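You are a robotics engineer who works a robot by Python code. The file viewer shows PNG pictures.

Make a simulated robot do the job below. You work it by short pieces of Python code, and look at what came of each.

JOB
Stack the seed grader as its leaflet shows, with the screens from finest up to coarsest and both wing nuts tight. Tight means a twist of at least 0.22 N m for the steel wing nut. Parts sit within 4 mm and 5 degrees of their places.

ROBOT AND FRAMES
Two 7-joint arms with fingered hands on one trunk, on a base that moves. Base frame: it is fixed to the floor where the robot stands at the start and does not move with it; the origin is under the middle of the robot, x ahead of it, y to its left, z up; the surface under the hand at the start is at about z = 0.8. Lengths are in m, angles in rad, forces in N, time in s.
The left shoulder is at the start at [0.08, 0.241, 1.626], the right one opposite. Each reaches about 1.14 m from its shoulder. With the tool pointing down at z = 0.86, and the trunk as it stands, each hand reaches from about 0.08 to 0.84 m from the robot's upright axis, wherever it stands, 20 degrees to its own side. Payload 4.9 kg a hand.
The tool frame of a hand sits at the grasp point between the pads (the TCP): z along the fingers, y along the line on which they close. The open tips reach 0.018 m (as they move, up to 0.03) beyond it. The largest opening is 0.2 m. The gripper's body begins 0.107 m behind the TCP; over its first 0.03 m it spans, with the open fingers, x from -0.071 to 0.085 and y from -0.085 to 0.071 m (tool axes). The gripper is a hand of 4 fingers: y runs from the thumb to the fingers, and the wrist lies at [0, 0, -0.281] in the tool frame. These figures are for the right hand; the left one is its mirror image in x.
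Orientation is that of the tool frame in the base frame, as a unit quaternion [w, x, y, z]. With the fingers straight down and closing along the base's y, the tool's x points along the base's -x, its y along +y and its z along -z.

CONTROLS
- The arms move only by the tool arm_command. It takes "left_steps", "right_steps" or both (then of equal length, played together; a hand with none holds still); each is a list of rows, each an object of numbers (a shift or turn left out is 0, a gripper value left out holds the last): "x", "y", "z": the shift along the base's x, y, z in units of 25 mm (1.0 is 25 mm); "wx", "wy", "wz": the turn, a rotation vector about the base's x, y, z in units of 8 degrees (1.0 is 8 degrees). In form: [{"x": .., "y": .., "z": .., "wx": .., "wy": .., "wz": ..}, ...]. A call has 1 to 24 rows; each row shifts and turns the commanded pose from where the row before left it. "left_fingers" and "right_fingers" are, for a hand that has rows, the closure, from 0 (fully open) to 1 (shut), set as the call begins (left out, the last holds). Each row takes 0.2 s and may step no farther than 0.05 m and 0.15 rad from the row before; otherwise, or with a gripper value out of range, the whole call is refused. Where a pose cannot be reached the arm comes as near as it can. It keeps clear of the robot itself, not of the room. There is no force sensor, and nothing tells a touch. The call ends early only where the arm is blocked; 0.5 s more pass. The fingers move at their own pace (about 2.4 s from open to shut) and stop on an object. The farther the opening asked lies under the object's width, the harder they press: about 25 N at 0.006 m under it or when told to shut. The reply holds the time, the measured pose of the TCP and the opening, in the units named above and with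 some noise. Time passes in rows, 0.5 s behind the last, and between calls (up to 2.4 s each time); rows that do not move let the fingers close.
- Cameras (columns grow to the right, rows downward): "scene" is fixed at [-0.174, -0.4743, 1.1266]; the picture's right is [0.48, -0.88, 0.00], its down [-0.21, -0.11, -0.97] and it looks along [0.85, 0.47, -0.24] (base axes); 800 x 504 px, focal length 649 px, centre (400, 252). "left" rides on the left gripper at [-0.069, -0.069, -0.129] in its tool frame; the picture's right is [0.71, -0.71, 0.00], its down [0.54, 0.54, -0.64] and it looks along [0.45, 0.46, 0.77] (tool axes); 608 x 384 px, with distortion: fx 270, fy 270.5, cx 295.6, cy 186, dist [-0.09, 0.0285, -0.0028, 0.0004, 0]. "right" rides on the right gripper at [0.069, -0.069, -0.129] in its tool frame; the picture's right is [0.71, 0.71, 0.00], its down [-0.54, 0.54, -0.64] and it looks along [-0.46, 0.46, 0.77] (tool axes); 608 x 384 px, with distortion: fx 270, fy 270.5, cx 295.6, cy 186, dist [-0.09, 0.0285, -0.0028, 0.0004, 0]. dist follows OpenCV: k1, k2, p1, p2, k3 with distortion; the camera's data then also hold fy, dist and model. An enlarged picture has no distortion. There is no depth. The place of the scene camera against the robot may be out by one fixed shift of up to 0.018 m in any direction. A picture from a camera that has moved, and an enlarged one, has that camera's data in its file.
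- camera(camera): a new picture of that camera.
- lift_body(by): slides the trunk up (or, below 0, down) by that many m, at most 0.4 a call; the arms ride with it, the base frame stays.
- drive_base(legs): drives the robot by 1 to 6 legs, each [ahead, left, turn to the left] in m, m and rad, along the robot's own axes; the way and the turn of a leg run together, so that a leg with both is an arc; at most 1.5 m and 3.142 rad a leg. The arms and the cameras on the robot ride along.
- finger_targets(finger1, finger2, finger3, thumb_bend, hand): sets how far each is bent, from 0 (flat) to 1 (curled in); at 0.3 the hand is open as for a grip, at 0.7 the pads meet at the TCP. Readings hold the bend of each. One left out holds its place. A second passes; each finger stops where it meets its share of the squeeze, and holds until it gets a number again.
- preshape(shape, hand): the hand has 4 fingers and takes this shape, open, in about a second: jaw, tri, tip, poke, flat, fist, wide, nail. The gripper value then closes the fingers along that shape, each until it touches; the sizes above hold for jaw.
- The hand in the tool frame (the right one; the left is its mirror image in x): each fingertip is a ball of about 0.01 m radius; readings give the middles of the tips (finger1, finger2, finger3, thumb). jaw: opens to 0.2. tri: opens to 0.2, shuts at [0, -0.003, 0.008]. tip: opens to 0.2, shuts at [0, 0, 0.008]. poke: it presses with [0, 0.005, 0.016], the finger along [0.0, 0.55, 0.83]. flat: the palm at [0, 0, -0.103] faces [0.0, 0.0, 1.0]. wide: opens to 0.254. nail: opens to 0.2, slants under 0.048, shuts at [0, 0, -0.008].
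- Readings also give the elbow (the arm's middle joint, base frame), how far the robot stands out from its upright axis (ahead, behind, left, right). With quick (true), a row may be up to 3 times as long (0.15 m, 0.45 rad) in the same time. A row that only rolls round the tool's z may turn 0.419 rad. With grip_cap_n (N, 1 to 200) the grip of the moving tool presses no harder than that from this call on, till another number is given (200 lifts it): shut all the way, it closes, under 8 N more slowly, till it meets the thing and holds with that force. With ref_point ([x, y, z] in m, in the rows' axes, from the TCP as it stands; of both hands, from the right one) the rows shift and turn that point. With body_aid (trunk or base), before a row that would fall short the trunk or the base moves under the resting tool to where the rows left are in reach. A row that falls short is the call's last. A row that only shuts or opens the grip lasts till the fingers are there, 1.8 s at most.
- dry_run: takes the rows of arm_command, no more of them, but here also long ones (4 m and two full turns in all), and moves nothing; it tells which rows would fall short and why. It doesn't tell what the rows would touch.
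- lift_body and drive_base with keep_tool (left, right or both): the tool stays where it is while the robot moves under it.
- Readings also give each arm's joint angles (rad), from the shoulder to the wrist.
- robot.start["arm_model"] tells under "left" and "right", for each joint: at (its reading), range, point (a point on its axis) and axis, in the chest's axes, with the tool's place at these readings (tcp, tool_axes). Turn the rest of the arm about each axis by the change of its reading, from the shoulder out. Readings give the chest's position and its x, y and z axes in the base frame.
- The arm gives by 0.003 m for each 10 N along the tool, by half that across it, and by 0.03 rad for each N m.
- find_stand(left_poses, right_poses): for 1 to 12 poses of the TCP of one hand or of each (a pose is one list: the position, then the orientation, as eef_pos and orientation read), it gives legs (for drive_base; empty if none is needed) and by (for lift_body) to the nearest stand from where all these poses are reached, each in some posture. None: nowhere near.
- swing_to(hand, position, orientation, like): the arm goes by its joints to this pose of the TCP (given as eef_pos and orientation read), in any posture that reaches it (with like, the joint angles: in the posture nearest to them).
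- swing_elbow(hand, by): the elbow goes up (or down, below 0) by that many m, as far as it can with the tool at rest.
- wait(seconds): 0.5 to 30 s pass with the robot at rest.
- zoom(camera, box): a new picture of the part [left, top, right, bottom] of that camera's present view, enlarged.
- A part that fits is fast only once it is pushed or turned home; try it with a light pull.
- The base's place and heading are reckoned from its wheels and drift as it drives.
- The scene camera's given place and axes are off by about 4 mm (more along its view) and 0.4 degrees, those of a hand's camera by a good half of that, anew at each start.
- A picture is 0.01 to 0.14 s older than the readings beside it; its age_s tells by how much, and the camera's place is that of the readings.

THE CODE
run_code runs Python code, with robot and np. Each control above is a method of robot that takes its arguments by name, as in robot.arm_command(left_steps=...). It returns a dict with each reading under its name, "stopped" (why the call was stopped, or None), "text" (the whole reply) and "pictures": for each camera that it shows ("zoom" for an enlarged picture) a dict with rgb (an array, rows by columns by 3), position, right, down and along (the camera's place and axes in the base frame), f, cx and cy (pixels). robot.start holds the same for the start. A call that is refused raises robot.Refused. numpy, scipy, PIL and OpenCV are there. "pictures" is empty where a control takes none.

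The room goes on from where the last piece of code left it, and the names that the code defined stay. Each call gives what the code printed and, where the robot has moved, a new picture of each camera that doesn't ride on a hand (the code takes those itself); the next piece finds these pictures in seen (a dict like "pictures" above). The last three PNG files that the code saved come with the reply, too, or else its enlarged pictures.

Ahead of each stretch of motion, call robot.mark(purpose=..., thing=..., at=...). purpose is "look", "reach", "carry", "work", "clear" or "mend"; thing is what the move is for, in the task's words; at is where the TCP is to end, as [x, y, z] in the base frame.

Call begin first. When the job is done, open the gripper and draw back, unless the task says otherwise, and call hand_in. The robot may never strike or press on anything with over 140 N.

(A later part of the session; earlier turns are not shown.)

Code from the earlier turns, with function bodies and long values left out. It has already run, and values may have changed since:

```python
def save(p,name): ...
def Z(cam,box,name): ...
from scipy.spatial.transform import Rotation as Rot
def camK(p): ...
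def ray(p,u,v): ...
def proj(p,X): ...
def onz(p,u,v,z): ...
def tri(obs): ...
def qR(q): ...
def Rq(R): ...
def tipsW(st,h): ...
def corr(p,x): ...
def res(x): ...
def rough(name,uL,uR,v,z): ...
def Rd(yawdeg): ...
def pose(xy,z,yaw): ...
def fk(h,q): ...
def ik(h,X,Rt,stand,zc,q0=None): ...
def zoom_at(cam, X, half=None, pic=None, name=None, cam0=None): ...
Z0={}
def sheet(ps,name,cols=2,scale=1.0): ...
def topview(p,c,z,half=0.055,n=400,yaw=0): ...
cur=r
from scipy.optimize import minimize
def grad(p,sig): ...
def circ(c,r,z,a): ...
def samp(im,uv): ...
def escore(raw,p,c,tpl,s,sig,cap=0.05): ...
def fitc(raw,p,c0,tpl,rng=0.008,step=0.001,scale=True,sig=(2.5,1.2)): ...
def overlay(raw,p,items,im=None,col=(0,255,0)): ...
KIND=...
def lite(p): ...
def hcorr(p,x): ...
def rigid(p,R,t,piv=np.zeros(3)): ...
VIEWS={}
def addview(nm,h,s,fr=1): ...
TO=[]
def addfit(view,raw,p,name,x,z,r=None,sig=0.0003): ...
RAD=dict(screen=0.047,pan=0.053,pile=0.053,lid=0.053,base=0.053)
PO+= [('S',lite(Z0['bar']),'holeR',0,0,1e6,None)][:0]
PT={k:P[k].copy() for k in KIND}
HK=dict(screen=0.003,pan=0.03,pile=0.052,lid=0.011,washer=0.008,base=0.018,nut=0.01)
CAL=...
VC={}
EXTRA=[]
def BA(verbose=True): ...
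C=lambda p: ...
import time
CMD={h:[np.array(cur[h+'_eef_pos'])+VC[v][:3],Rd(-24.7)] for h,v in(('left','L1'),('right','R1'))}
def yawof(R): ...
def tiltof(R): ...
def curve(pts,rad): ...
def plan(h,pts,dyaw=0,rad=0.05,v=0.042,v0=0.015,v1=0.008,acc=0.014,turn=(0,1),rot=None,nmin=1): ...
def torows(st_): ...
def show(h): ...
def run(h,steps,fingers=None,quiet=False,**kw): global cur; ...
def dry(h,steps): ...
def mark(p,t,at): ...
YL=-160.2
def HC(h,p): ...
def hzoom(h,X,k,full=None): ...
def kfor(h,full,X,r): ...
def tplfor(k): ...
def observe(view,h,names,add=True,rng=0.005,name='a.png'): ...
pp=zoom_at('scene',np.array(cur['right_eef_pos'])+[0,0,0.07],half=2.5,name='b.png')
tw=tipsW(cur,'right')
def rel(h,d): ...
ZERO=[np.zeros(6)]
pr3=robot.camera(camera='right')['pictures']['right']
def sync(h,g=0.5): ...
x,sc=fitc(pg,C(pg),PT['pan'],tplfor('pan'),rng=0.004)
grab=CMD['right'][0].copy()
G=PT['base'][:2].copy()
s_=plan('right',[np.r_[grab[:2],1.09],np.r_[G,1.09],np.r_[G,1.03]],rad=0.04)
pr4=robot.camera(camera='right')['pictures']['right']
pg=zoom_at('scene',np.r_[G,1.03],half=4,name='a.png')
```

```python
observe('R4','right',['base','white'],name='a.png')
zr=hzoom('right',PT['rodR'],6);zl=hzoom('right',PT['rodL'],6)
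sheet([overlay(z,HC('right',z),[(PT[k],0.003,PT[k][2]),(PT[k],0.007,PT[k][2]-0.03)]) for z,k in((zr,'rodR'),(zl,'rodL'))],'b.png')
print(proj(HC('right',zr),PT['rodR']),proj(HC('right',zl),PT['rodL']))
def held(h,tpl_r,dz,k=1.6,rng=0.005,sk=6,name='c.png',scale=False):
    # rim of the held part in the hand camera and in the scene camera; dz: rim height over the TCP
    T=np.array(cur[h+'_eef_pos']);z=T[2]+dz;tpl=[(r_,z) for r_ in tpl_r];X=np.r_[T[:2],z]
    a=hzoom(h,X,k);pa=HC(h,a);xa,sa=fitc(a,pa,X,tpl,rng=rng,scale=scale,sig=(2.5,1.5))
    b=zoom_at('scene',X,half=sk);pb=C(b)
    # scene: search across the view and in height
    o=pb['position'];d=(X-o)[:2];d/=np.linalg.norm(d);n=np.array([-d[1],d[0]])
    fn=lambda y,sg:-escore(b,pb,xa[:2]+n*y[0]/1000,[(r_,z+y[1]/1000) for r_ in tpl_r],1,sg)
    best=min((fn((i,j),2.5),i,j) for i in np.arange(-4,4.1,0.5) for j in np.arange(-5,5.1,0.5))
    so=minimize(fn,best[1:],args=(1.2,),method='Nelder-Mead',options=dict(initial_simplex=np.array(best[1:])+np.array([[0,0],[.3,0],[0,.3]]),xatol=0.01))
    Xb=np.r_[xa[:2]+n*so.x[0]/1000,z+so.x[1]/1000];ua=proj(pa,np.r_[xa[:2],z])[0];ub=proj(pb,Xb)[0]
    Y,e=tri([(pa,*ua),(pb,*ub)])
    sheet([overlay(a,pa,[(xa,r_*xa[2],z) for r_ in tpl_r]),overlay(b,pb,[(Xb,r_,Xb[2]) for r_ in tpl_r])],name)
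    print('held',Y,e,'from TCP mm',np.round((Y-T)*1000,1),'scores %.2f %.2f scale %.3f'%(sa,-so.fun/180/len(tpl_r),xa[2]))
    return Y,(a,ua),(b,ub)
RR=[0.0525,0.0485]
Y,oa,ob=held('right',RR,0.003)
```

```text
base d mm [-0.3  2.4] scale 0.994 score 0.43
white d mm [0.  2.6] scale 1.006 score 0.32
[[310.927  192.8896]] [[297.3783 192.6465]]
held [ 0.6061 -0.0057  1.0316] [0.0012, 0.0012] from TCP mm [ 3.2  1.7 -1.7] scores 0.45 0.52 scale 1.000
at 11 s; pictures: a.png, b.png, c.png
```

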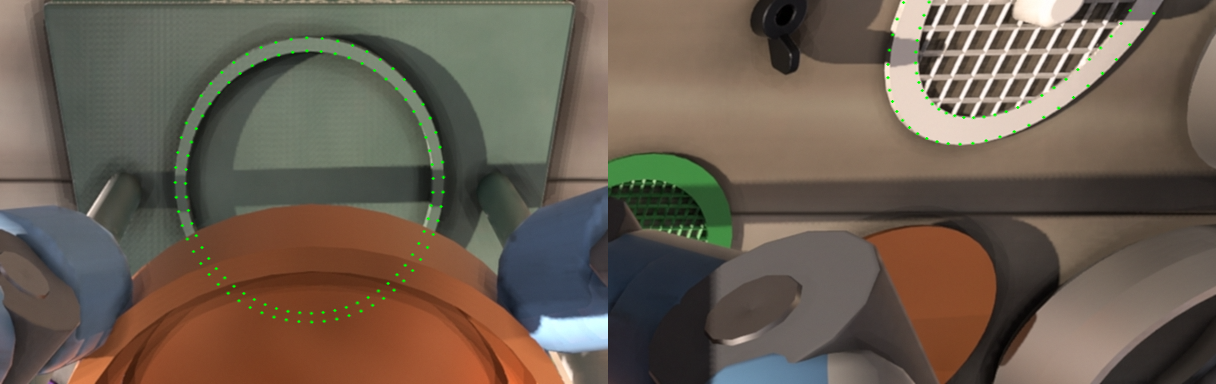

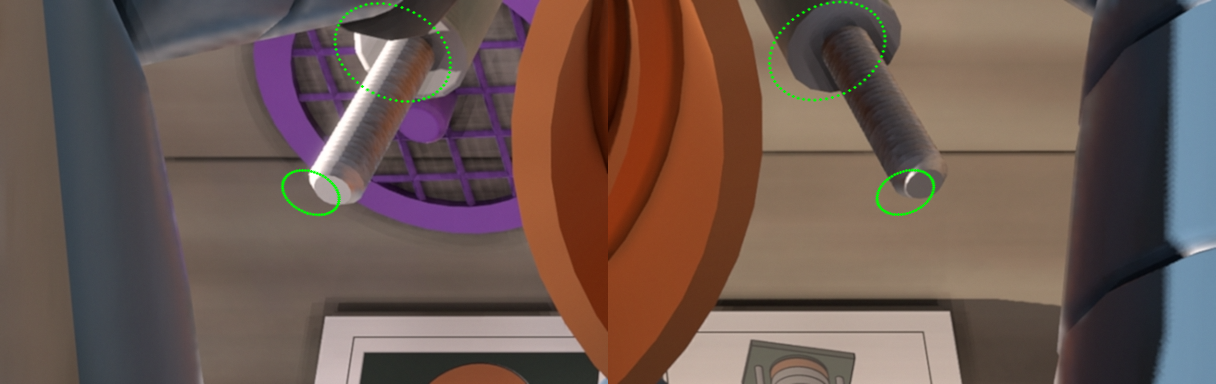

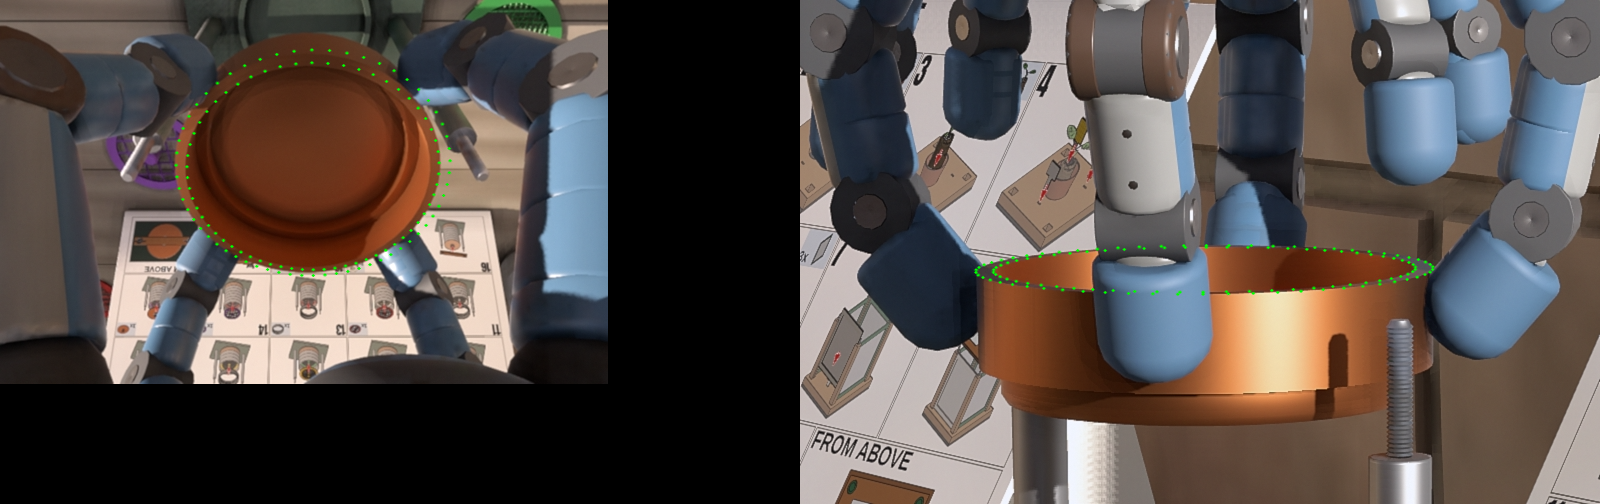

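```python
PO[:]=[o for o in PO if not(o[0]=='R4' and o[2]=='white')]
PO+=[('R4',lite(zr),'rodR',333,191,2,None),('R4',lite(zl),'rodL',311,185,2,None)]
Y,oa,ob=held('right',RR,-0.001,scale=True)
def addheld(view,nm,Y,oa,ob):
    PT[nm]=Y.copy()
    PO.append((view,lite(oa[0]),nm,*oa[1],0.0003*oa[0]['f']/0.16,None));PO.append(('S',lite(ob[0]),nm,*ob[1],1.2,None))
addheld('R4','h_R4',Y,oa,ob)
BA();print(VC)
```

```text
held [ 0.6044 -0.007   1.0319] [0.0009, 0.0009] from TCP mm [ 1.5  0.4 -1.4] scores 0.57 0.52 scale 0.999
cost 54.97232227755744 174 [('R0', 'lid', array([-0.5,  1. ,  2.9])), ('R0', 'tip', array([2.8, 0.7])), ('L0', 'tip', array([-2.3, -0.1])), ('R1', 'tip', array([2.4, 0.1])), ('L1', 'tip', array([-2.6,  0.8])), ('R2', 'tip', array([ 2.7, -1.3])), ('R2', 'tip', array([-4.2,  0.4]))]
S [ 0.0028  0.0104  0.0011  0.0022  0.0037 -0.0077] [0.0016 0.0016 0.0009 0.0006 0.0009 0.0017]
left [ 0.0033 -0.0005 -0.0003 -0.0011  0.0012 -0.0001] [0.0014 0.0008 0.0006 0.0019 0.0021 0.0018]
right [ 0.      0.0023 -0.0021 -0.0013 -0.0015 -0.0012] [0.0007 0.0007 0.0006 0.0016 0.0017 0.0016]
T0 [-0.0006 -0.0001 -0.0051] [0.0009 0.0014 0.0019]
zt [0.8028] [0.0006]
rs [0.9992 0.99  ] [0.0019 0.0022]
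hk [-0.     -0.0002 -0.0007 -0.0003 -0.0001  0.0014  0.0004] [0.0002 0.0004 0.0004 0.0004 0.0003 0.0005 0.0004]
A [0.715  0.3972 0.8542] [0.0012 0.0012 0.0006]
B [0.8272 0.3448 0.8542] [0.0013 0.0012 0.0006]
C [0.9974 0.1395 0.8542] [0.0015 0.0011 0.0006]
base [ 0.6028 -0.0086  0.8223] [0.0008 0.0007 0.0007]
blue [ 0.5184 -0.2899  0.8059] [0.0009 0.0007 0.0006]
green [0.6959 0.1364 0.8059] [0.0009 0.0008 0.0006]
h_R4 [ 0.6038 -0.0077  1.0323] [0.0009 0.0007 0.0005]
lid [0.7746 0.2323 0.8135] [0.0011 0.001  0.0007]
nutL [0.6229 0.2021 0.8132] [0.0009 0.0009 0.0006]
nutR [ 0.429  -0.1728  0.8132] [0.0013 0.0009 0.0007]
pan [ 0.5323 -0.1606  0.8326] [0.0008 0.0007 0.0006]
purple [ 0.6512 -0.2017  0.8058] [0.0009 0.0006 0.0006]
red [ 0.802  -0.4384  0.8058] [0.0012 0.0008 0.0006]
rodL [0.6341 0.0579 1.0271] [0.0009 0.0007 0.0005]
rodR [ 0.5717 -0.0751  1.0271] [0.0008 0.0007 0.0005]
torn [ 0.3738 -0.3019  0.8058] [0.0012 0.0009 0.0006]
wF [0.8771 0.2561 0.8107] [0.0013 0.0011 0.0007]
wN [ 0.5001 -0.0081  0.8108] [0.0009 0.0008 0.0006]
white [0.659  0.2885 0.8058] [0.001  0.001  0.0006]
yellow [ 0.4675 -0.3961  0.8058] [0.0013 0.0008 0.0006]
{'L0': array([ 0.0005, -0.0006, -0.0001, -0.001 , -0.0013,  0.0003]), 'R0': array([-0.0005,  0.0006,  0.0001, -0.0009, -0.0001,  0.0007]), 'L1': array([-0.0002, -0.0005,  0.0006,  0.0009,  0.0011,  0.0002]), 'R1': array([ 0.0002,  0.001 , -0.0015,  0.0013,  0.0004, -0.0002]), 'R2': array([ 0.0002,  0.0003,  0.0002,  0.0004, -0.0013,  0.0023]), 'R4': array([-0.0002, -0.0008,  0.0003, -0.0014, -0.0011, -0.0005])}
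at 11 s; pictures: c.png
```

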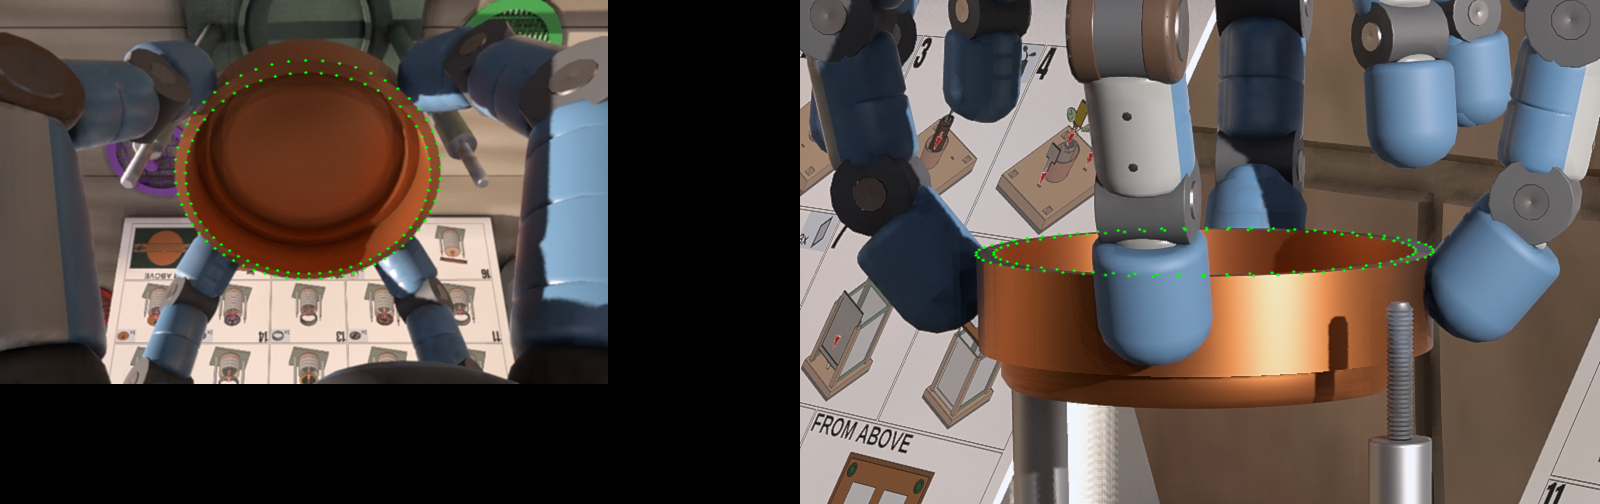

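```python
G=PT['base'][:2].copy()
d=np.r_[G-PT['h_R4'][:2],0]
run('right',plan('right',[rel('right',d+[0,0,-0.05]),rel('right',d+[0,0,-0.176])],v=0.025))
Y,oa,ob=held('right',RR,0.001,scale=True)
print('to seat mm',np.round((np.r_[G,0.8443]-Y)*1000,1))
zoom_at('scene',np.r_[G,0.93],half=2.2,name='a.png');pg=zoom_at('scene',np.r_[G,0.83],half=6,name='b.png')
```

```text
right t 13.4 pos [ 0.6026 -0.0085  0.855 ] err mm [1.1 1.5 1. ] yaw -70.0 rot err [0.0039 0.0021 0.0026] w 0.0997 q [0.503, 0.641, -1.869, 1.518, 0.625, -1.349, 0.499] elbow [0.3187, -0.2865, 1.2617]
   tips [[0.0595, 0.0007, 0.0082], [-0.0003, 0.0601, 0.0075], [-0.0589, 0.0008, 0.0083], [0.0, -0.059, 0.0081]] [0.5, 0.5, 0.5, 0.5]
held [ 0.6024 -0.0089  0.8562] [0.0013, 0.0013] from TCP mm [-0.2 -0.4  1.2] scores 0.59 0.43 scale 0.992
to seat mm [  0.4   0.3 -11.9]
at 13 s; pictures: scene, c.png, a.png, b.png
```

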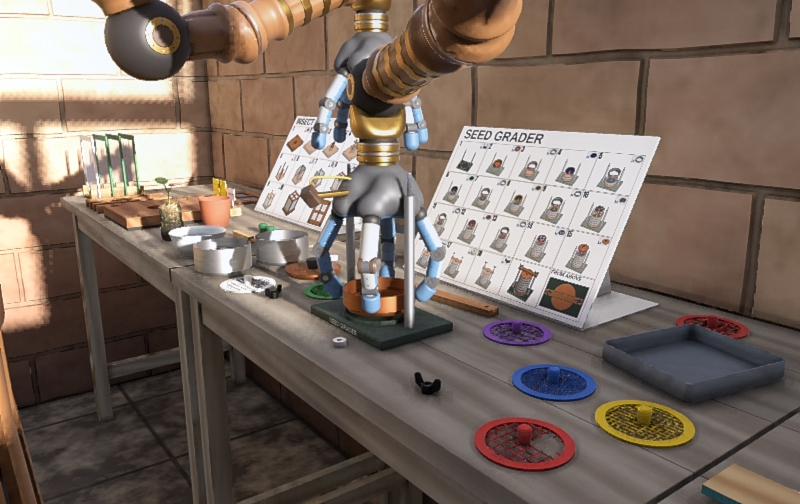

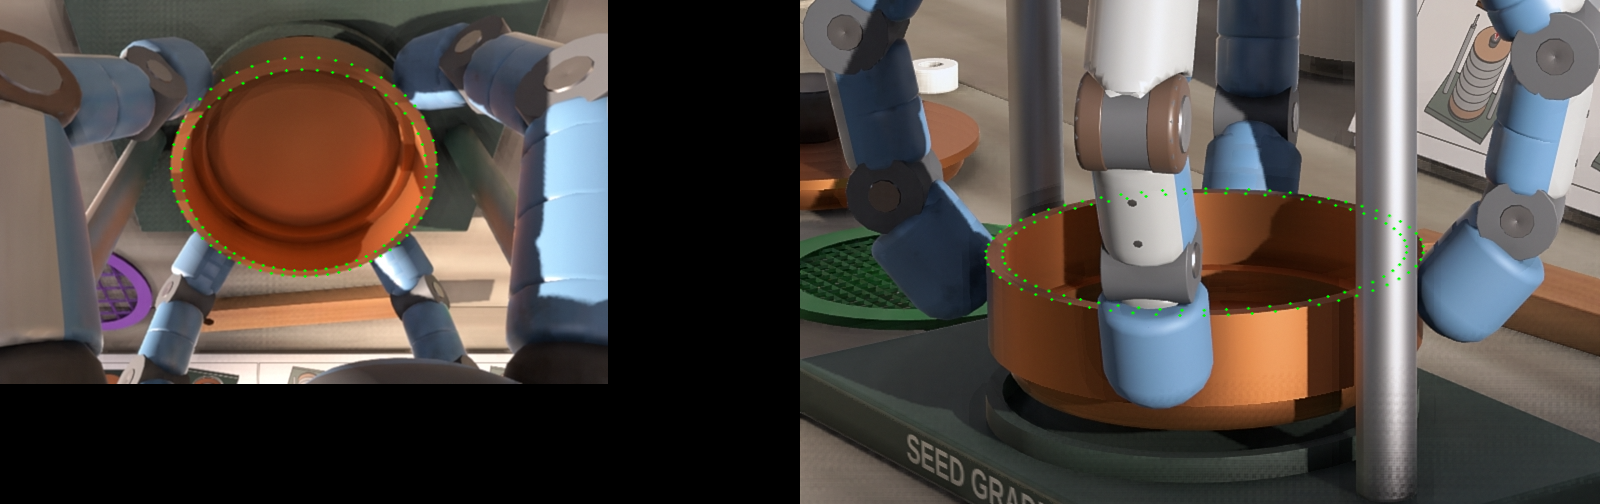

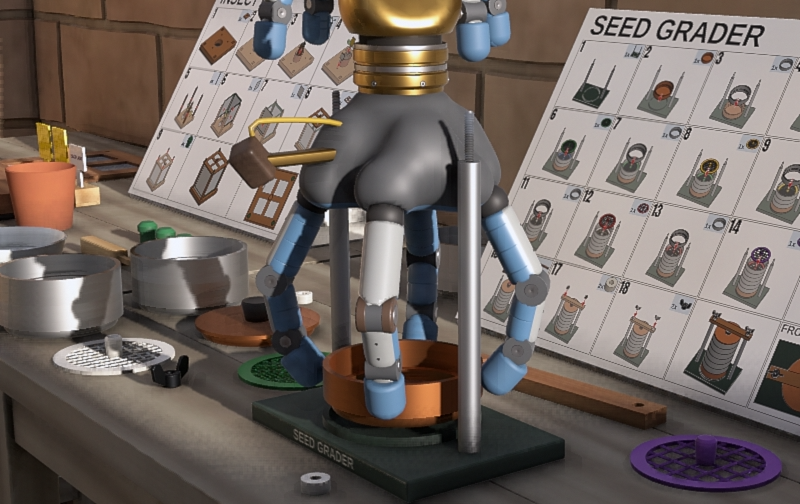

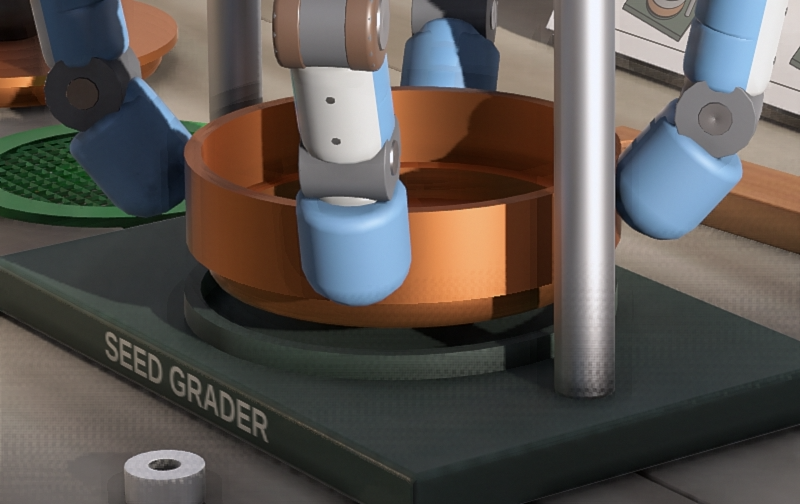

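```python
addview('R5','right',cur);addheld('R5','h_R5',Y,oa,ob)
run('right',plan('right',[rel('right',[0.0003,0.0002,-0.0117])],v=0.006))
Y,oa,ob=held('right',RR,0.001,scale=True)
pg=zoom_at('scene',np.r_[G,0.83],half=6,name='b.png')
def zat(p,X,u,v):
    o,d=ray(p,u,v);t=((np.array(X[:2])-o[:2])@d[:2])/(d[:2]@d[:2]);return o+t*d
print('blue knob top',zat(C(Z0['blue']),PT['blue'],397,231),'foot',zat(C(Z0['blue']),PT['blue'],393,311))
print('lid knob top',zat(C(Z0['lid']),PT['lid'],402,205),'foot',zat(C(Z0['lid']),PT['lid'],402,259))
print('nut wing top',zat(C(Z0['nutR']),PT['nutR'],403,232),'foot',zat(C(Z0['nutR']),PT['nutR'],402,333))
```

```text
right t 14.3 pos [ 0.6014 -0.0101  0.8457] err mm [-0.4 -0.3  3.4] yaw -70.0 rot err [0.0039 0.0021 0.0026] w 0.0997 q [0.49, 0.641, -1.873, 1.489, 0.628, -1.323, 0.499] elbow [0.3213, -0.2891, 1.2596]
   tips [[0.0595, 0.0007, 0.0082], [-0.0003, 0.0601, 0.0075], [-0.0589, 0.0008, 0.0083], [0.0, -0.059, 0.0081]] [0.5, 0.5, 0.5, 0.5]
held [ 0.6024 -0.0093  0.846 ] [0.0005, 0.0005] from TCP mm [1.  0.8 0.3] scores 0.59 0.43 scale 0.986
blue knob top [ 0.5184 -0.2899  0.8209] foot [ 0.5185 -0.29    0.8043]
lid knob top [0.7747 0.2322 0.8313] foot [0.7744 0.2327 0.8141]
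nut wing top [ 0.429  -0.1727  0.8237] foot [ 0.429  -0.1726  0.8034]
at 14 s; pictures: scene, c.png, b.png
```

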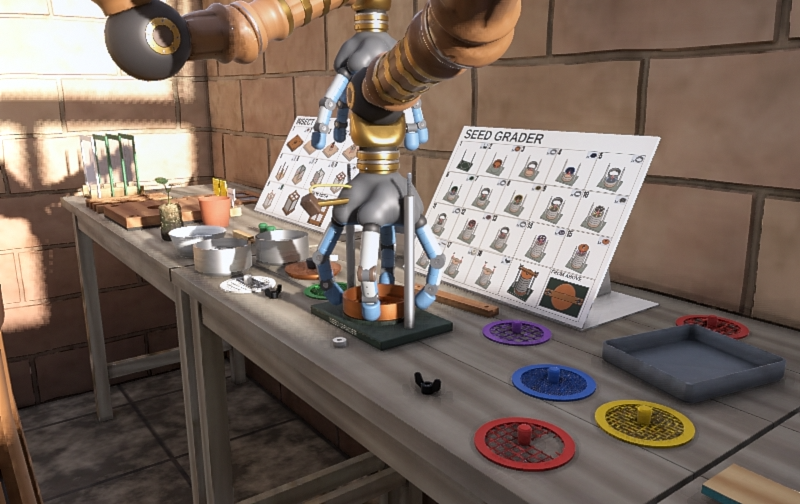

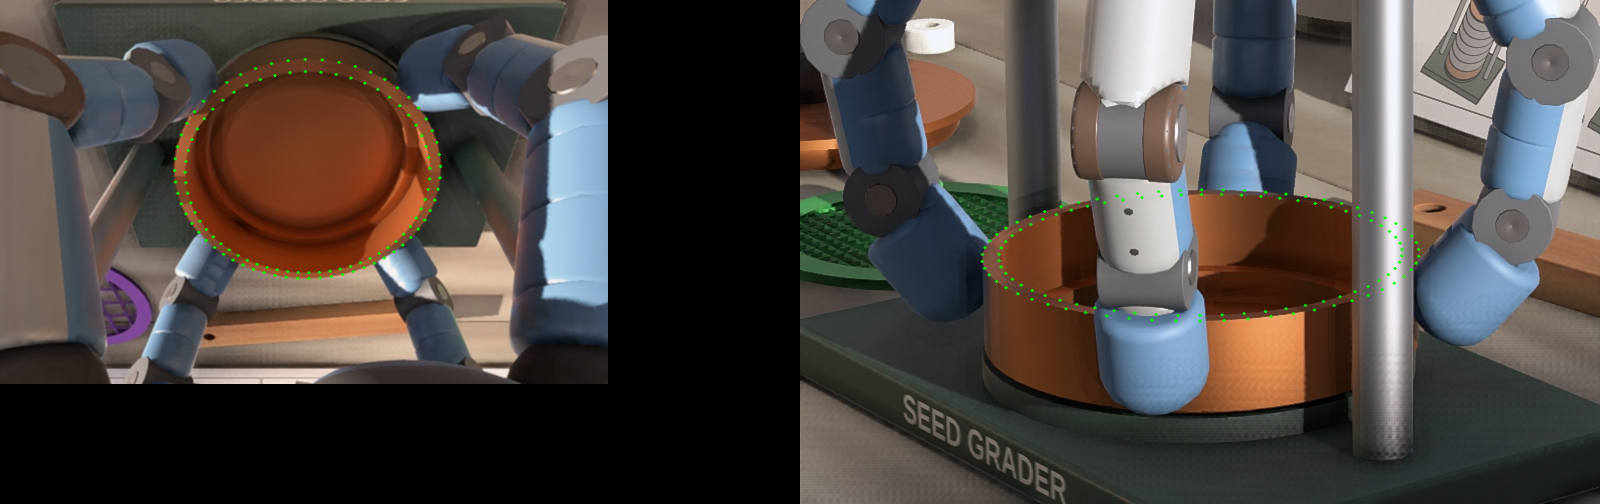

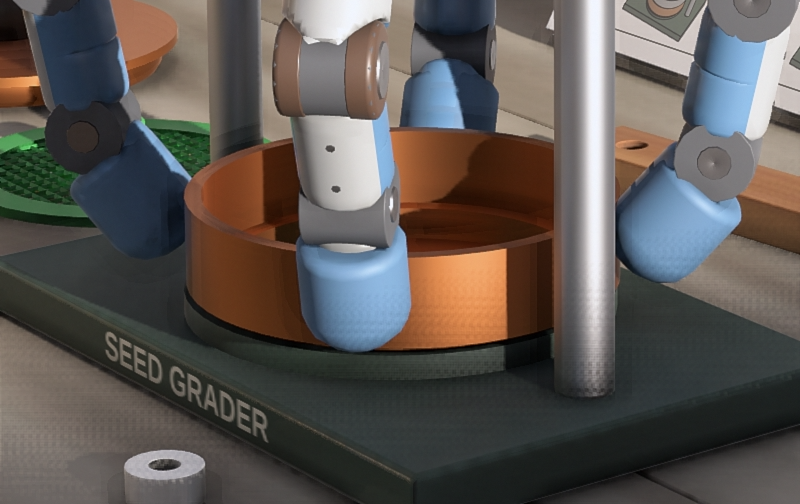

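```python
addview('R6','right',cur);addheld('R6','h_R6',Y,oa,ob)
mark('clear','pan',np.r_[G,1.07])
c=CMD['right'][0].copy()
hb=np.r_[PT['blue'][:2],0.885]
s_=plan('right',[np.r_[c[:2],1.10],np.r_[hb[:2],1.06],hb],rad=[0.04,0.09],v0=0.006)
X=c+np.cumsum([s[:3] for s in s_],0);print(X)
run('right',ZERO*2+s_,fingers=0.38)
mark('reach','blue screen',np.r_[hb[:2],0.825])
pg=zoom_at('scene',np.r_[G,0.83],half=6,name='b.png')
PT['pan2']=np.r_[G,0.845];KIND['pan2']='pan'
x,sc=fitc(pg,C(pg),PT['pan2'],tplfor('pan2'),rng=0.005);print(x,sc)
o=observe('R7','right',['blue','yellow','purple'])
```

```text
[[ 0.6018 -0.0098  0.8546]
 [ 0.6018 -0.0098  0.8799]
 [ 0.6018 -0.0098  0.9174]
 [ 0.6018 -0.0098  0.9579]
 [ 0.6018 -0.0098  0.9984]
 [ 0.6018 -0.0098  1.0388]
 [ 0.6009 -0.0129  1.0789]
 [ 0.5913 -0.0452  1.0948]
 [ 0.5799 -0.0837  1.0895]
 [ 0.5684 -0.1221  1.084 ]
 [ 0.557  -0.1605  1.0785]
 [ 0.5455 -0.1989  1.073 ]
 [ 0.5343 -0.2365  1.0635]
 [ 0.5249 -0.2683  1.0409]
 [ 0.5197 -0.2858  1.0052]
 [ 0.5184 -0.2899  0.9651]
 [ 0.5184 -0.2899  0.9264]
 [ 0.5184 -0.2899  0.8992]
 [ 0.5184 -0.2899  0.885 ]]
right t 20.0 pos [ 0.5175 -0.2908  0.8885] err mm [-0.9 -0.9  3.5] yaw -70.0 rot err [0.0028 0.0005 0.0026] w 0.1234 q [1.171, 0.874, -2.126, 1.728, 0.754, -1.264, 0.117] elbow [0.1575, -0.4366, 1.3248]
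   tips [[0.072, -0.0002, 0.0083], [0.0001, 0.0711, 0.0078], [-0.0709, -0.0004, 0.0078], [-0.001, -0.0725, 0.0076]] [0.45, 0.45, 0.45, 0.45]
[ 0.6066 -0.0077  0.9981] 0.5218696654493364
blue d mm [-2.3 -1.2] scale 0.990 score 0.67
yellow d mm [-2.4 -0.3] scale 0.991 score 0.47
purple d mm [-3.4 -2.2] scale 0.990 score 0.52
at 20 s; pictures: scene, b.png, a.png
```

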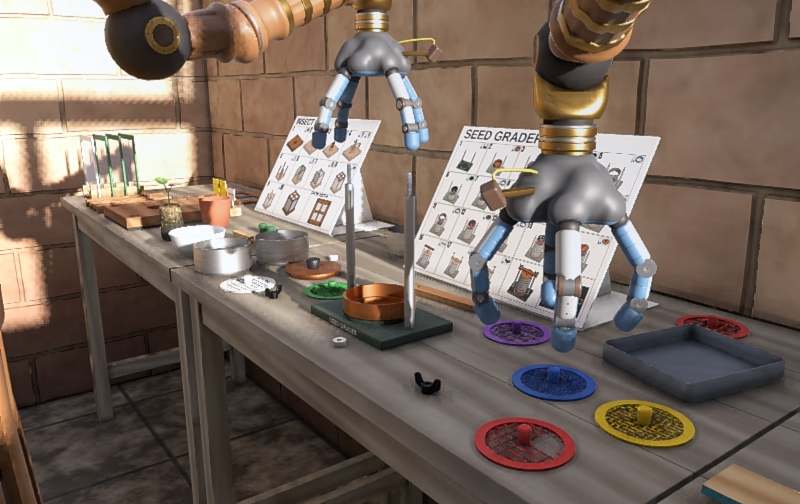

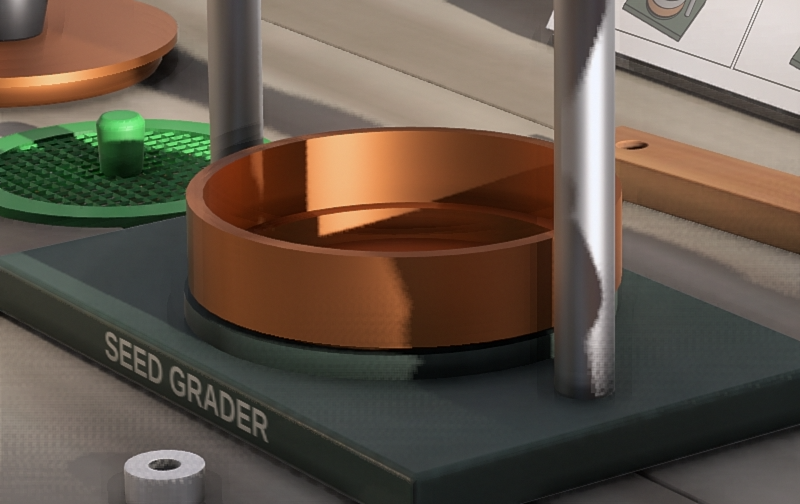

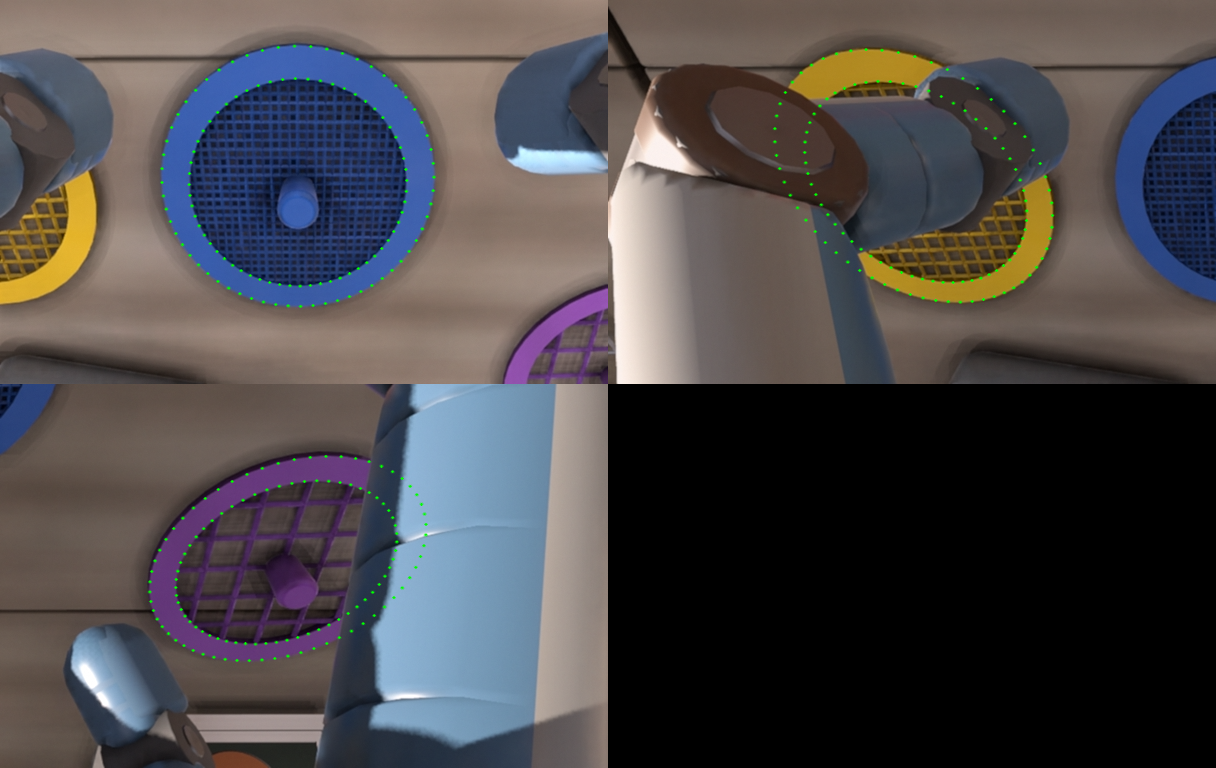

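```python
sync('right',0.6)
CMD['left'][0]=np.array([0.8386,0.1368,1.0525])
ha=np.r_[PT['A'][:2],0.905]
s_=plan('left',[ha+[0,0,0.10],ha],dyaw=YL+24.7,turn=(0,0.85),rad=0.08)
dry('left',s_)
mark('reach','first ring',np.r_[ha[:2],0.853])
run('left',s_,fingers=0.38)
o=observe('L8','left',['A','B','white'])
pg=zoom_at('scene',np.r_[PT['A'][:2],0.88],half=4.5,name='b.png');print(proj(C(pg),tipsW(cur,'left')))
```

```text
20 rows; every row is in reach
left fingertips at the last pose, as now bent (base frame): [[0.611, 0.361, 0.897], [0.752, 0.295, 0.898], [0.818, 0.436, 0.898], [0.677, 0.502, 0.898]]
left t 25.2 pos [0.7149 0.3998 0.9055] err mm [-0.1  2.6  0.5] yaw -160.0 rot err [ 0.0027 -0.0036  0.0041] w 0.1242 q [0.227, -0.175, 0.321, 1.855, 0.054, -1.686, -1.33] elbow [0.2969, 0.3547, 1.1783]
   tips [[-0.0714, -0.0003, 0.008], [-0.0001, 0.0719, 0.0079], [0.0709, 0.0004, 0.0077], [0.0002, -0.072, 0.0082]] [0.45, 0.45, 0.45, 0.45]
A d mm [2.1 6.8] scale 0.985 score 0.63
B d mm [1.3 7.5] scale 0.987 score 0.58
white d mm [2.6 7.8] scale 0.995 score 0.45
[[316.1728 245.5322]
 [558.0486 214.4704]
 [459.8    178.1979]
 [229.0467 206.1923]]
at 25 s; pictures: scene, a.png, b.png
```

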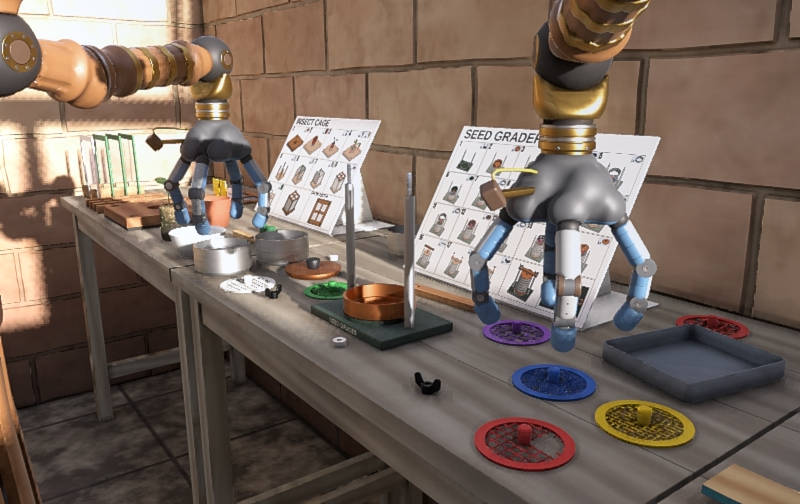

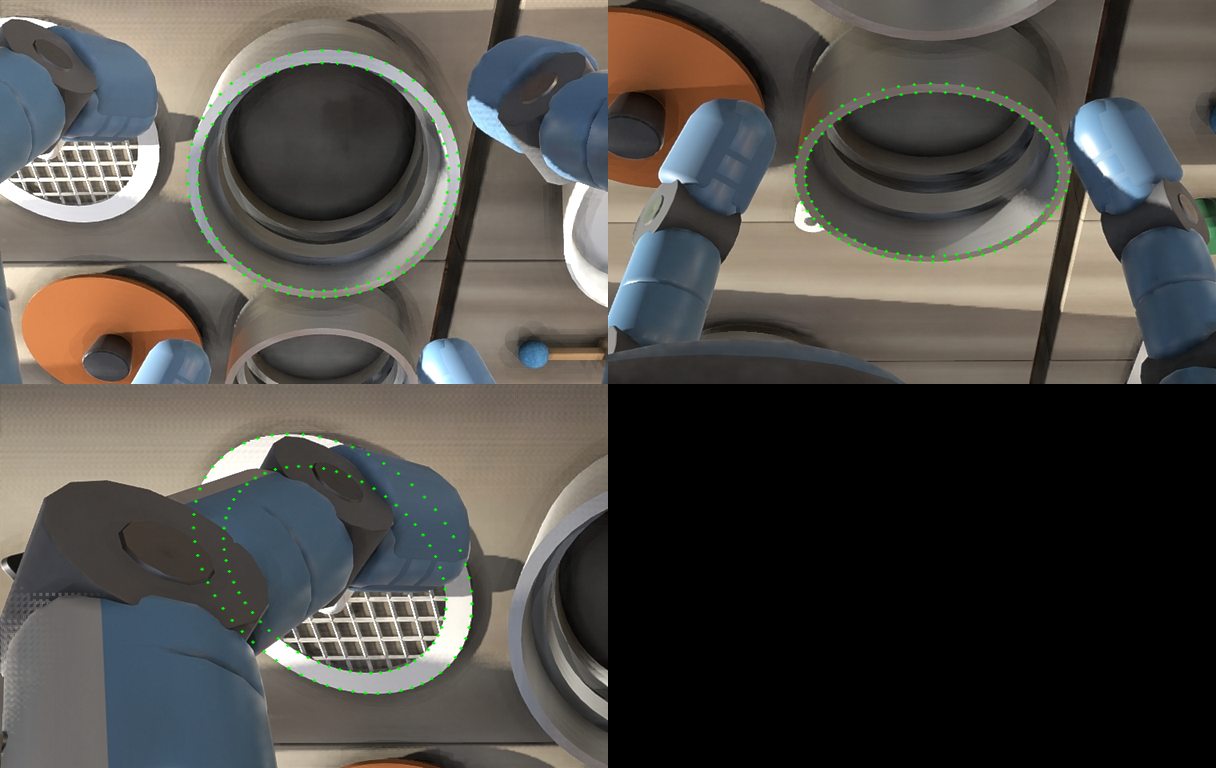

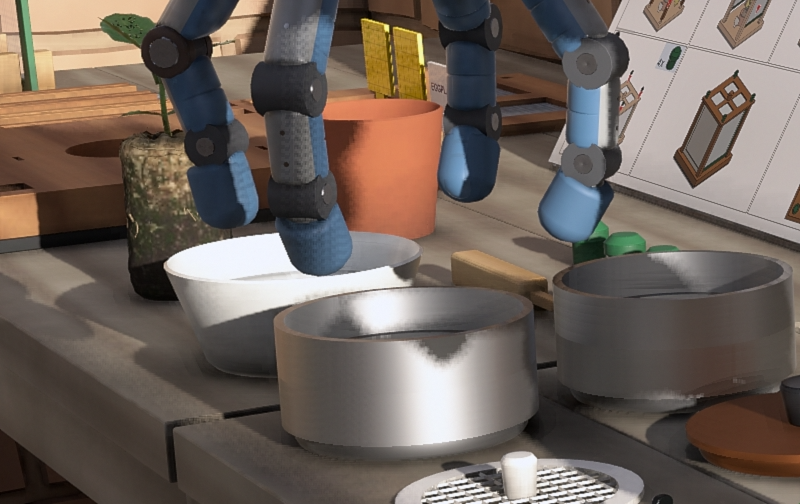

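```python
for X,(u,v) in zip(tipsW(cur,'left'),[(320,248),(566,214),(467,177),(228,203)]):TO.append(('L8',lite(pg),X,u,v))
def hcorr(p,x):
    q=lite(p);B=np.stack([q['right'],q['down'],q['along']],1)
    q['position']=q['position']+B@x[:3];B2=B@Rot.from_rotvec(x[3:6]).as_matrix()
    q['right'],q['down'],q['along']=B2.T
    if len(x)>6:
        q['f']=q['f']*(1+x[6])
        if 'fy' in q:q['fy']=q['fy']*(1+x[6])
    return q
for h in('left','right'):CAL[h]=np.r_[CAL[h][:6],0]
SV=np.r_[[0.0011]*3,[0.002]*3]
def BA(verbose=True,showp=None):
    names=sorted({o[2] for o in PO});vs=list(VIEWS)
    blocks=[('c',k,CAL[k]) for k in CAL]+[('v',v,VC.get(v,np.zeros(6))) for v in vs]+[('p',n,PT[n]) for n in names]
    x0=np.concatenate([b[2] for b in blocks]);idx={};i=0
    for t,k,v in blocks: idx[t,k]=np.arange(i,i+len(v));i+=len(v)
    piv0=np.array([0.1,0.1,0]);terms=[]
    def fr0(T0): return Rot.from_rotvec([0,0,T0[2]]).as_matrix(),np.r_[T0[:2],0]
    def mkP(view,p,n,u,v,s,ar):
        def fin(q,X,rs,fs):
            uv=proj(q,X)[0];e=[(uv[0]-u)/s,(uv[1]-v)/s]
            if ar is not None:
                kd=KIND[n];e.append((ar/fs*np.linalg.norm(X-q['position'])/(RAD[kd]*rs[0 if kd=='screen' else 1])-1)/0.003)
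            return np.array(e)
        if view=='S':return ((view,n),[('c','S'),('p',n),('c','rs')],lambda a,X,rs:fin(corr(p,a),X,rs,1))
        h,tcp,fr=VIEWS[view];f0=p.get('fs',1)
        def fn(a,w,X,rs,T0):
            q=rigid(hcorr(p,a),Rot.from_rotvec(w[3:]).as_matrix(),w[:3],tcp+[0,0,0.1])
            if fr==0:q=rigid(q,*fr0(T0),piv0)
            return fin(q,X,rs,(1+a[6])/f0)
        return ((view,n),[('c',h),('v',view),('p',n),('c','rs'),('c','T0')],fn)
    def mkT(view,p,X,u,v):
        h,tcp,fr=VIEWS[view];pv=tcp+[0,0,0.1]
        def fn(a,w,T0):
            Y=Rot.from_rotvec(w[3:]).as_matrix()@(X-pv)+pv+w[:3]
            if fr==0:R0,t0=fr0(T0);Y=R0@(Y-piv0)+piv0+t0
            q=corr(p,a);uv=proj(q,Y)[0];s=0.0013*p['f']/np.linalg.norm(Y-q['position']);return np.array([(uv[0]-u)/s,(uv[1]-v)/s])
        return ((view,'tip'),[('c','S'),('v',view),('c','T0')],fn)
    terms=[mkP(*o) for o in PO]+[mkT(*o) for o in TO]
    for n in names:
        if n in KIND and KIND[n] in HK and not n.endswith('2'):
            terms.append(((n,'z'),[('p',n),('c','zt'),('c','hk')],lambda X,zt,hk,kd=KIND[n]:np.array([(X[2]-zt[0]-HK[kd]-hk[list(HK).index(kd)])/0.0002])))
        terms.append(((n,'prior'),[('p',n)],lambda X,X0=PT[n].copy():(X-X0)/0.1))
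    terms.append((('rods',''),[('p','rodL'),('p','rodR'),('p','base')],lambda a,b,c:np.r_[(a[2]-b[2])/0.0002,((a+b)/2-c)[:2]/0.0005]))
    for v in vs:terms.append(((v,'pose'),[('v',v)],lambda w:w/SV))
    sh=np.r_[[0.002]*3,[0.003]*3,0.003]
    for k,s,m in(('S',np.r_[[0.011]*3,[0.005]*3],0),('left',sh,0),('right',sh,0),('T0',0.005,0),('rs',0.008,1),('hk',np.array([0.0002,0.0007,0.001,0.001,0.0004,0.001,0.0007]),0)):
        terms.append(((k,'prior'),[('c',k)],lambda w,s=s,m=m:(w-m)/s))
    terms+=EXTRA
    x=x0.copy()
    for it in range(5):
        H=np.zeros((len(x),len(x)));b=np.zeros(len(x));cost=0;lab=[];nres=0
        for nm,keys,fn in terms:
            args=[x[idx[k]] for k in keys];e=fn(*args);cols=np.concatenate([idx[k] for k in keys]);J=[]
            for a in args:
                for j in range(len(a)):
                    a[j]+=1e-6;J.append((fn(*args)-e)/1e-6);a[j]-=1e-6
            J=np.array(J).T;w=1/np.sqrt(1+(e/2)**2) if it>0 else np.ones(len(e))
            H[np.ix_(cols,cols)]+=J.T@(J*w[:,None]);b[cols]+=J.T@(w*e);cost+=e@e;nres+=len(e)
            if np.abs(e).max()>2.2:lab.append((nm,np.round(e,1)))
        dx=np.linalg.solve(H+np.eye(len(x)),-b);x+=dx
    for t,k,v in blocks:{'c':CAL,'v':VC,'p':PT}[t][k]=x[idx[t,k]].copy()
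    sd=np.sqrt(np.diag(np.linalg.inv(H+np.eye(len(x)))))
    if verbose:
        print('chi2',round(cost,1),'dof',nres-len(x),lab)
        for k in CAL:print(k,CAL[k],sd[idx['c',k]])
        for n in (showp or names):print(n,PT[n],sd[idx['p',n]])
def addfit(view,raw,p,name,x,z,r=None,sig=0.0003):
    X=np.array([x[0],x[1],z]);uv=proj(p,X)[0];d=np.linalg.norm(X-p['position']);l=lite(raw);l['fs']=p['f']/raw['f']
    PO.append((view,l,name,uv[0],uv[1],sig*raw['f']/d,None if r is None else r*x[2]/d))
t_=time.time();BA();print(time.time()-t_)
for v in VC:print(v,VC[v])
```

```text
chi2 99.8 dof 206 [(('R0', 'lid'), array([-0.5,  1.2,  2.8])), (('R0', 'tip'), array([2.3, 0.5])), (('R2', 'tip'), array([-2.9,  0. ]))]
S [-0.0008  0.01    0.0007  0.0025  0.0032 -0.0086] [0.0016 0.0016 0.0009 0.0005 0.0009 0.0015]
left [ 0.0008 -0.0001 -0.0016 -0.0011  0.0003  0.0002  0.0016] [0.0009 0.0007 0.0009 0.0018 0.002  0.0017 0.0021]
right [ 0.0003  0.0023 -0.0028 -0.0019 -0.0015 -0.0008  0.0004] [0.0007 0.0007 0.0009 0.0016 0.0016 0.0015 0.0019]
T0 [-0.0008 -0.0004 -0.005 ] [0.0011 0.0015 0.0018]
zt [0.8014] [0.0006]
rs [1.0036 0.9947] [0.0016 0.0017]
hk [-0.     -0.0001 -0.0004 -0.0002 -0.0001  0.0015  0.0004] [0.0002 0.0004 0.0003 0.0004 0.0003 0.0004 0.0004]
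A [0.7166 0.4001 0.853 ] [0.0008 0.0008 0.0006]
B [0.8293 0.3476 0.853 ] [0.0008 0.0008 0.0006]
C [1.0003 0.1409 0.853 ] [0.0011 0.001  0.0006]
base [ 0.603  -0.0076  0.821 ] [0.0008 0.0007 0.0007]
blue [ 0.5181 -0.2901  0.8044] [0.0009 0.0008 0.0006]
green [0.697  0.1381 0.8044] [0.0007 0.0006 0.0006]
h_R4 [ 0.6039 -0.0069  1.032 ] [0.0009 0.0007 0.0006]
h_R5 [ 0.603  -0.0088  0.8558] [0.0014 0.0009 0.0008]
h_R6 [ 0.6027 -0.0088  0.8451] [0.0014 0.0009 0.0008]
lid [0.7763 0.2344 0.8122] [0.0007 0.0007 0.0006]
nutL [0.6238 0.2042 0.8118] [0.0007 0.0007 0.0006]
nutR [ 0.4283 -0.1724  0.8118] [0.0013 0.0009 0.0007]
pan [ 0.5323 -0.1602  0.8313] [0.0008 0.0007 0.0006]
purple [ 0.6516 -0.2015  0.8044] [0.0008 0.0007 0.0006]
red [ 0.803  -0.4394  0.8044] [0.0012 0.0009 0.0006]
rodL [0.6344 0.059  1.0267] [0.0009 0.0007 0.0005]
rodR [ 0.5717 -0.0745  1.0268] [0.0008 0.0007 0.0005]
torn [ 0.3727 -0.302   0.8044] [0.0012 0.0009 0.0006]
wF [0.8793 0.2583 0.8093] [0.0008 0.0008 0.0006]
wN [ 0.5001 -0.0071  0.8093] [0.0008 0.0007 0.0006]
white [0.6601 0.2911 0.8044] [0.0007 0.0007 0.0006]
yellow [ 0.4664 -0.3967  0.8044] [0.001  0.0009 0.0006]
1.0630643367767334
L0 [ 0.0002 -0.0003 -0.0004 -0.0005 -0.0004  0.    ]
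R0 [-0.0002  0.0003 -0.0001 -0.001  -0.0011 -0.0004]
L1 [-0.0007 -0.0002  0.0005  0.0008  0.0011  0.    ]
R1 [ 0.0004  0.0003 -0.0014  0.0005  0.0006 -0.0007]
R2 [-0.0002  0.0007 -0.0005  0.0005 -0.0003  0.0013]
R4 [-0.0004 -0.0003 -0.0001 -0.0008 -0.0009 -0.0004]
R5 [ 0.0007 -0.0008  0.0007 -0.0002 -0.0002 -0.    ]
R6 [-0.0001  0.0001 -0.0001  0.      0.      0.    ]
R7 [ 0.0007  0.0011  0.0009  0.0005 -0.0004  0.0009]
L8 [-0.0004 -0.001   0.0004 -0.0004  0.0003 -0.0002]
at 25 s; pictures: none, as the robot has not moved
```

```python
def truepos(h,view): return np.array(cur[h+'_eef_pos'])+VC[view][:3]
CMD['left'][0]=0.3*CMD['left'][0]+0.7*truepos('left','L8')
CMD['right'][0]=0.3*CMD['right'][0]+0.7*(np.array(VIEWS['R7'][1])+VC['R7'][:3])
RR=[0.0527,0.0487]
run('left',plan('left',[np.r_[PT['A'][:2],0.875],np.r_[PT['A'][:2],0.852]],rad=0.015))
run('left',ZERO,fingers=1.0,grip_cap_n=15)
Y,oa,ob=held('left',RR,0.001,scale=True)
```

```text
left t 26.2 pos [0.7152 0.4002 0.8512] err mm [-1.4  0.1 -0.8] yaw -160.0 rot err [ 0.0023 -0.0016  0.0041] w 0.1242 q [0.223, -0.164, 0.323, 1.714, 0.051, -1.557, -1.335] elbow [0.306, 0.3514, 1.1793]
   tips [[-0.0714, -0.0003, 0.008], [-0.0001, 0.0719, 0.0079], [0.0709, 0.0004, 0.0077], [0.0002, -0.072, 0.0082]] [0.45, 0.45, 0.45, 0.45]
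left t 27.5 pos [0.715  0.4002 0.8514] err mm [-1.6  0.1 -0.6] yaw -160.0 rot err [ 0.0027 -0.0036  0.0041] w 0.1022 q [0.223, -0.164, 0.323, 1.716, 0.051, -1.555, -1.335] elbow [0.3011, 0.3511, 1.1766]
   tips [[-0.0594, 0.0007, 0.0073], [-0.0002, 0.0613, 0.0082], [0.0632, -0.0001, 0.0084], [0.0, -0.061, 0.0077]] [0.5, 0.5, 0.49, 0.49]
held [0.7172 0.4011 0.8522] [0.0009, 0.0009] from TCP mm [2.2 0.9 0.8] scores 0.60 0.39 scale 0.994
at 28 s; pictures: scene, c.png
```

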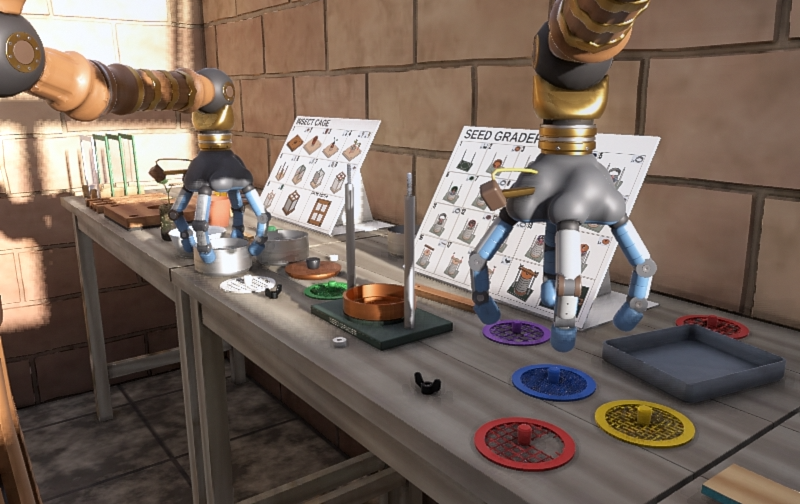

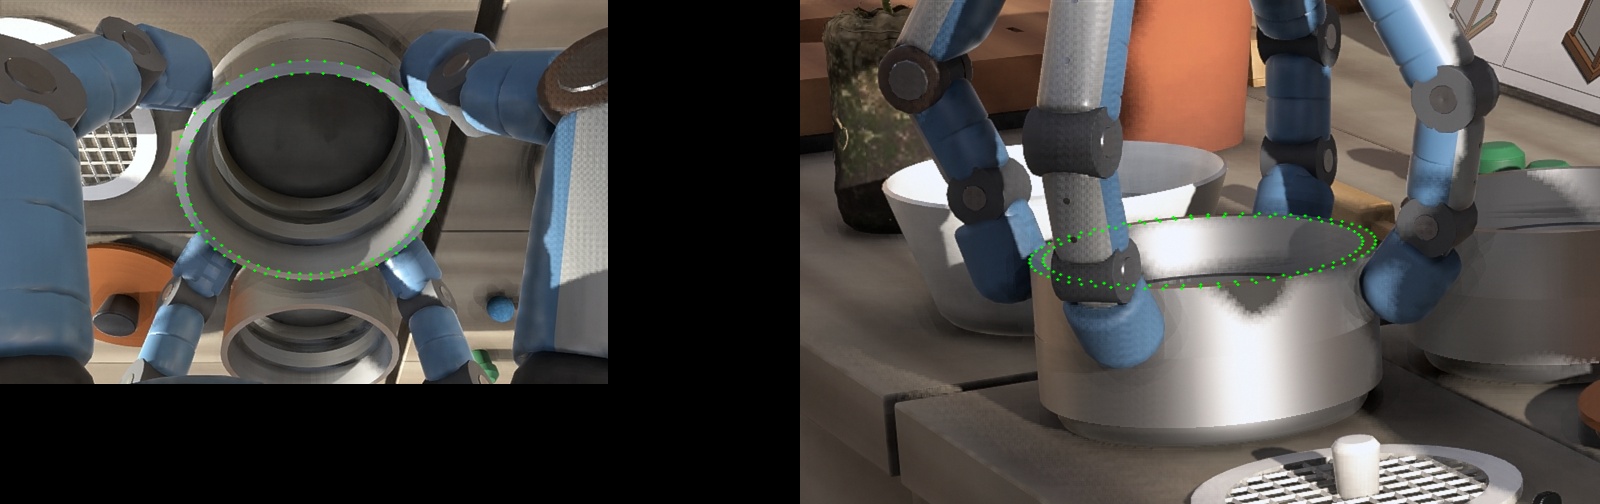

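```python
GS=np.array([0.6029,-0.0083])   # stack axis
UD=np.array([np.cos(np.radians(64.8)),np.sin(np.radians(64.8))])
def carry_path(h,xy,z,zt=1.095,lift=0.05):
    c=CMD[h][0];d=c[:2]-xy;L=np.linalg.norm(d);d=d/L
    pts=[np.r_[c[:2],c[2]+lift]]
    if L>0.25: pts+=[np.r_[xy+d*0.17,zt]];rad=[0.03,0.05,0.035]
    else: pts=[np.r_[c[:2],zt]];rad=[0.05,0.035]
    return pts+[np.r_[xy,zt],np.r_[xy,z]],rad
off=Y-CMD['left'][0]
pts,rad=carry_path('left',GS-off[:2],0.867+0.03-off[2])
s_=plan('left',pts,rad=rad,v0=0.006);dry('left',s_)
mark('carry','first ring',np.r_[GS,0.867])
run('left',s_)
Y,oa,ob=held('left',RR,0.001,scale=True)
print('to seat mm',np.round((np.r_[GS,0.867]-Y)*1000,1))
```

```text
20 rows; every row is in reach
left fingertips at the last pose, as now bent (base frame): [[0.547, -0.029, 0.889], [0.623, -0.066, 0.889], [0.662, 0.012, 0.889], [0.582, 0.048, 0.889]]
left t 35.5 pos [ 0.6032 -0.0107  0.8968] err mm [ 0.9 -1.4 -0. ] yaw -160.0 rot err [ 0.0043 -0.0013  0.0041] w 0.1008 q [1.419, -0.742, -1.114, 1.73, -0.665, -1.389, -1.089] elbow [0.2078, 0.0736, 1.2838]
   tips [[-0.0582, 0.0009, 0.0083], [0.0, 0.0608, 0.0082], [0.0633, 0.0008, 0.0087], [-0.0003, -0.0587, 0.0082]] [0.51, 0.5, 0.49, 0.5]
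held [ 0.604  -0.0105  0.8984] [0.0002, 0.0002] from TCP mm [0.8 0.2 1.6] scores 0.54 0.31 scale 1.008
to seat mm [ -1.1   2.2 -31.4]
at 36 s; pictures: scene, c.png
```

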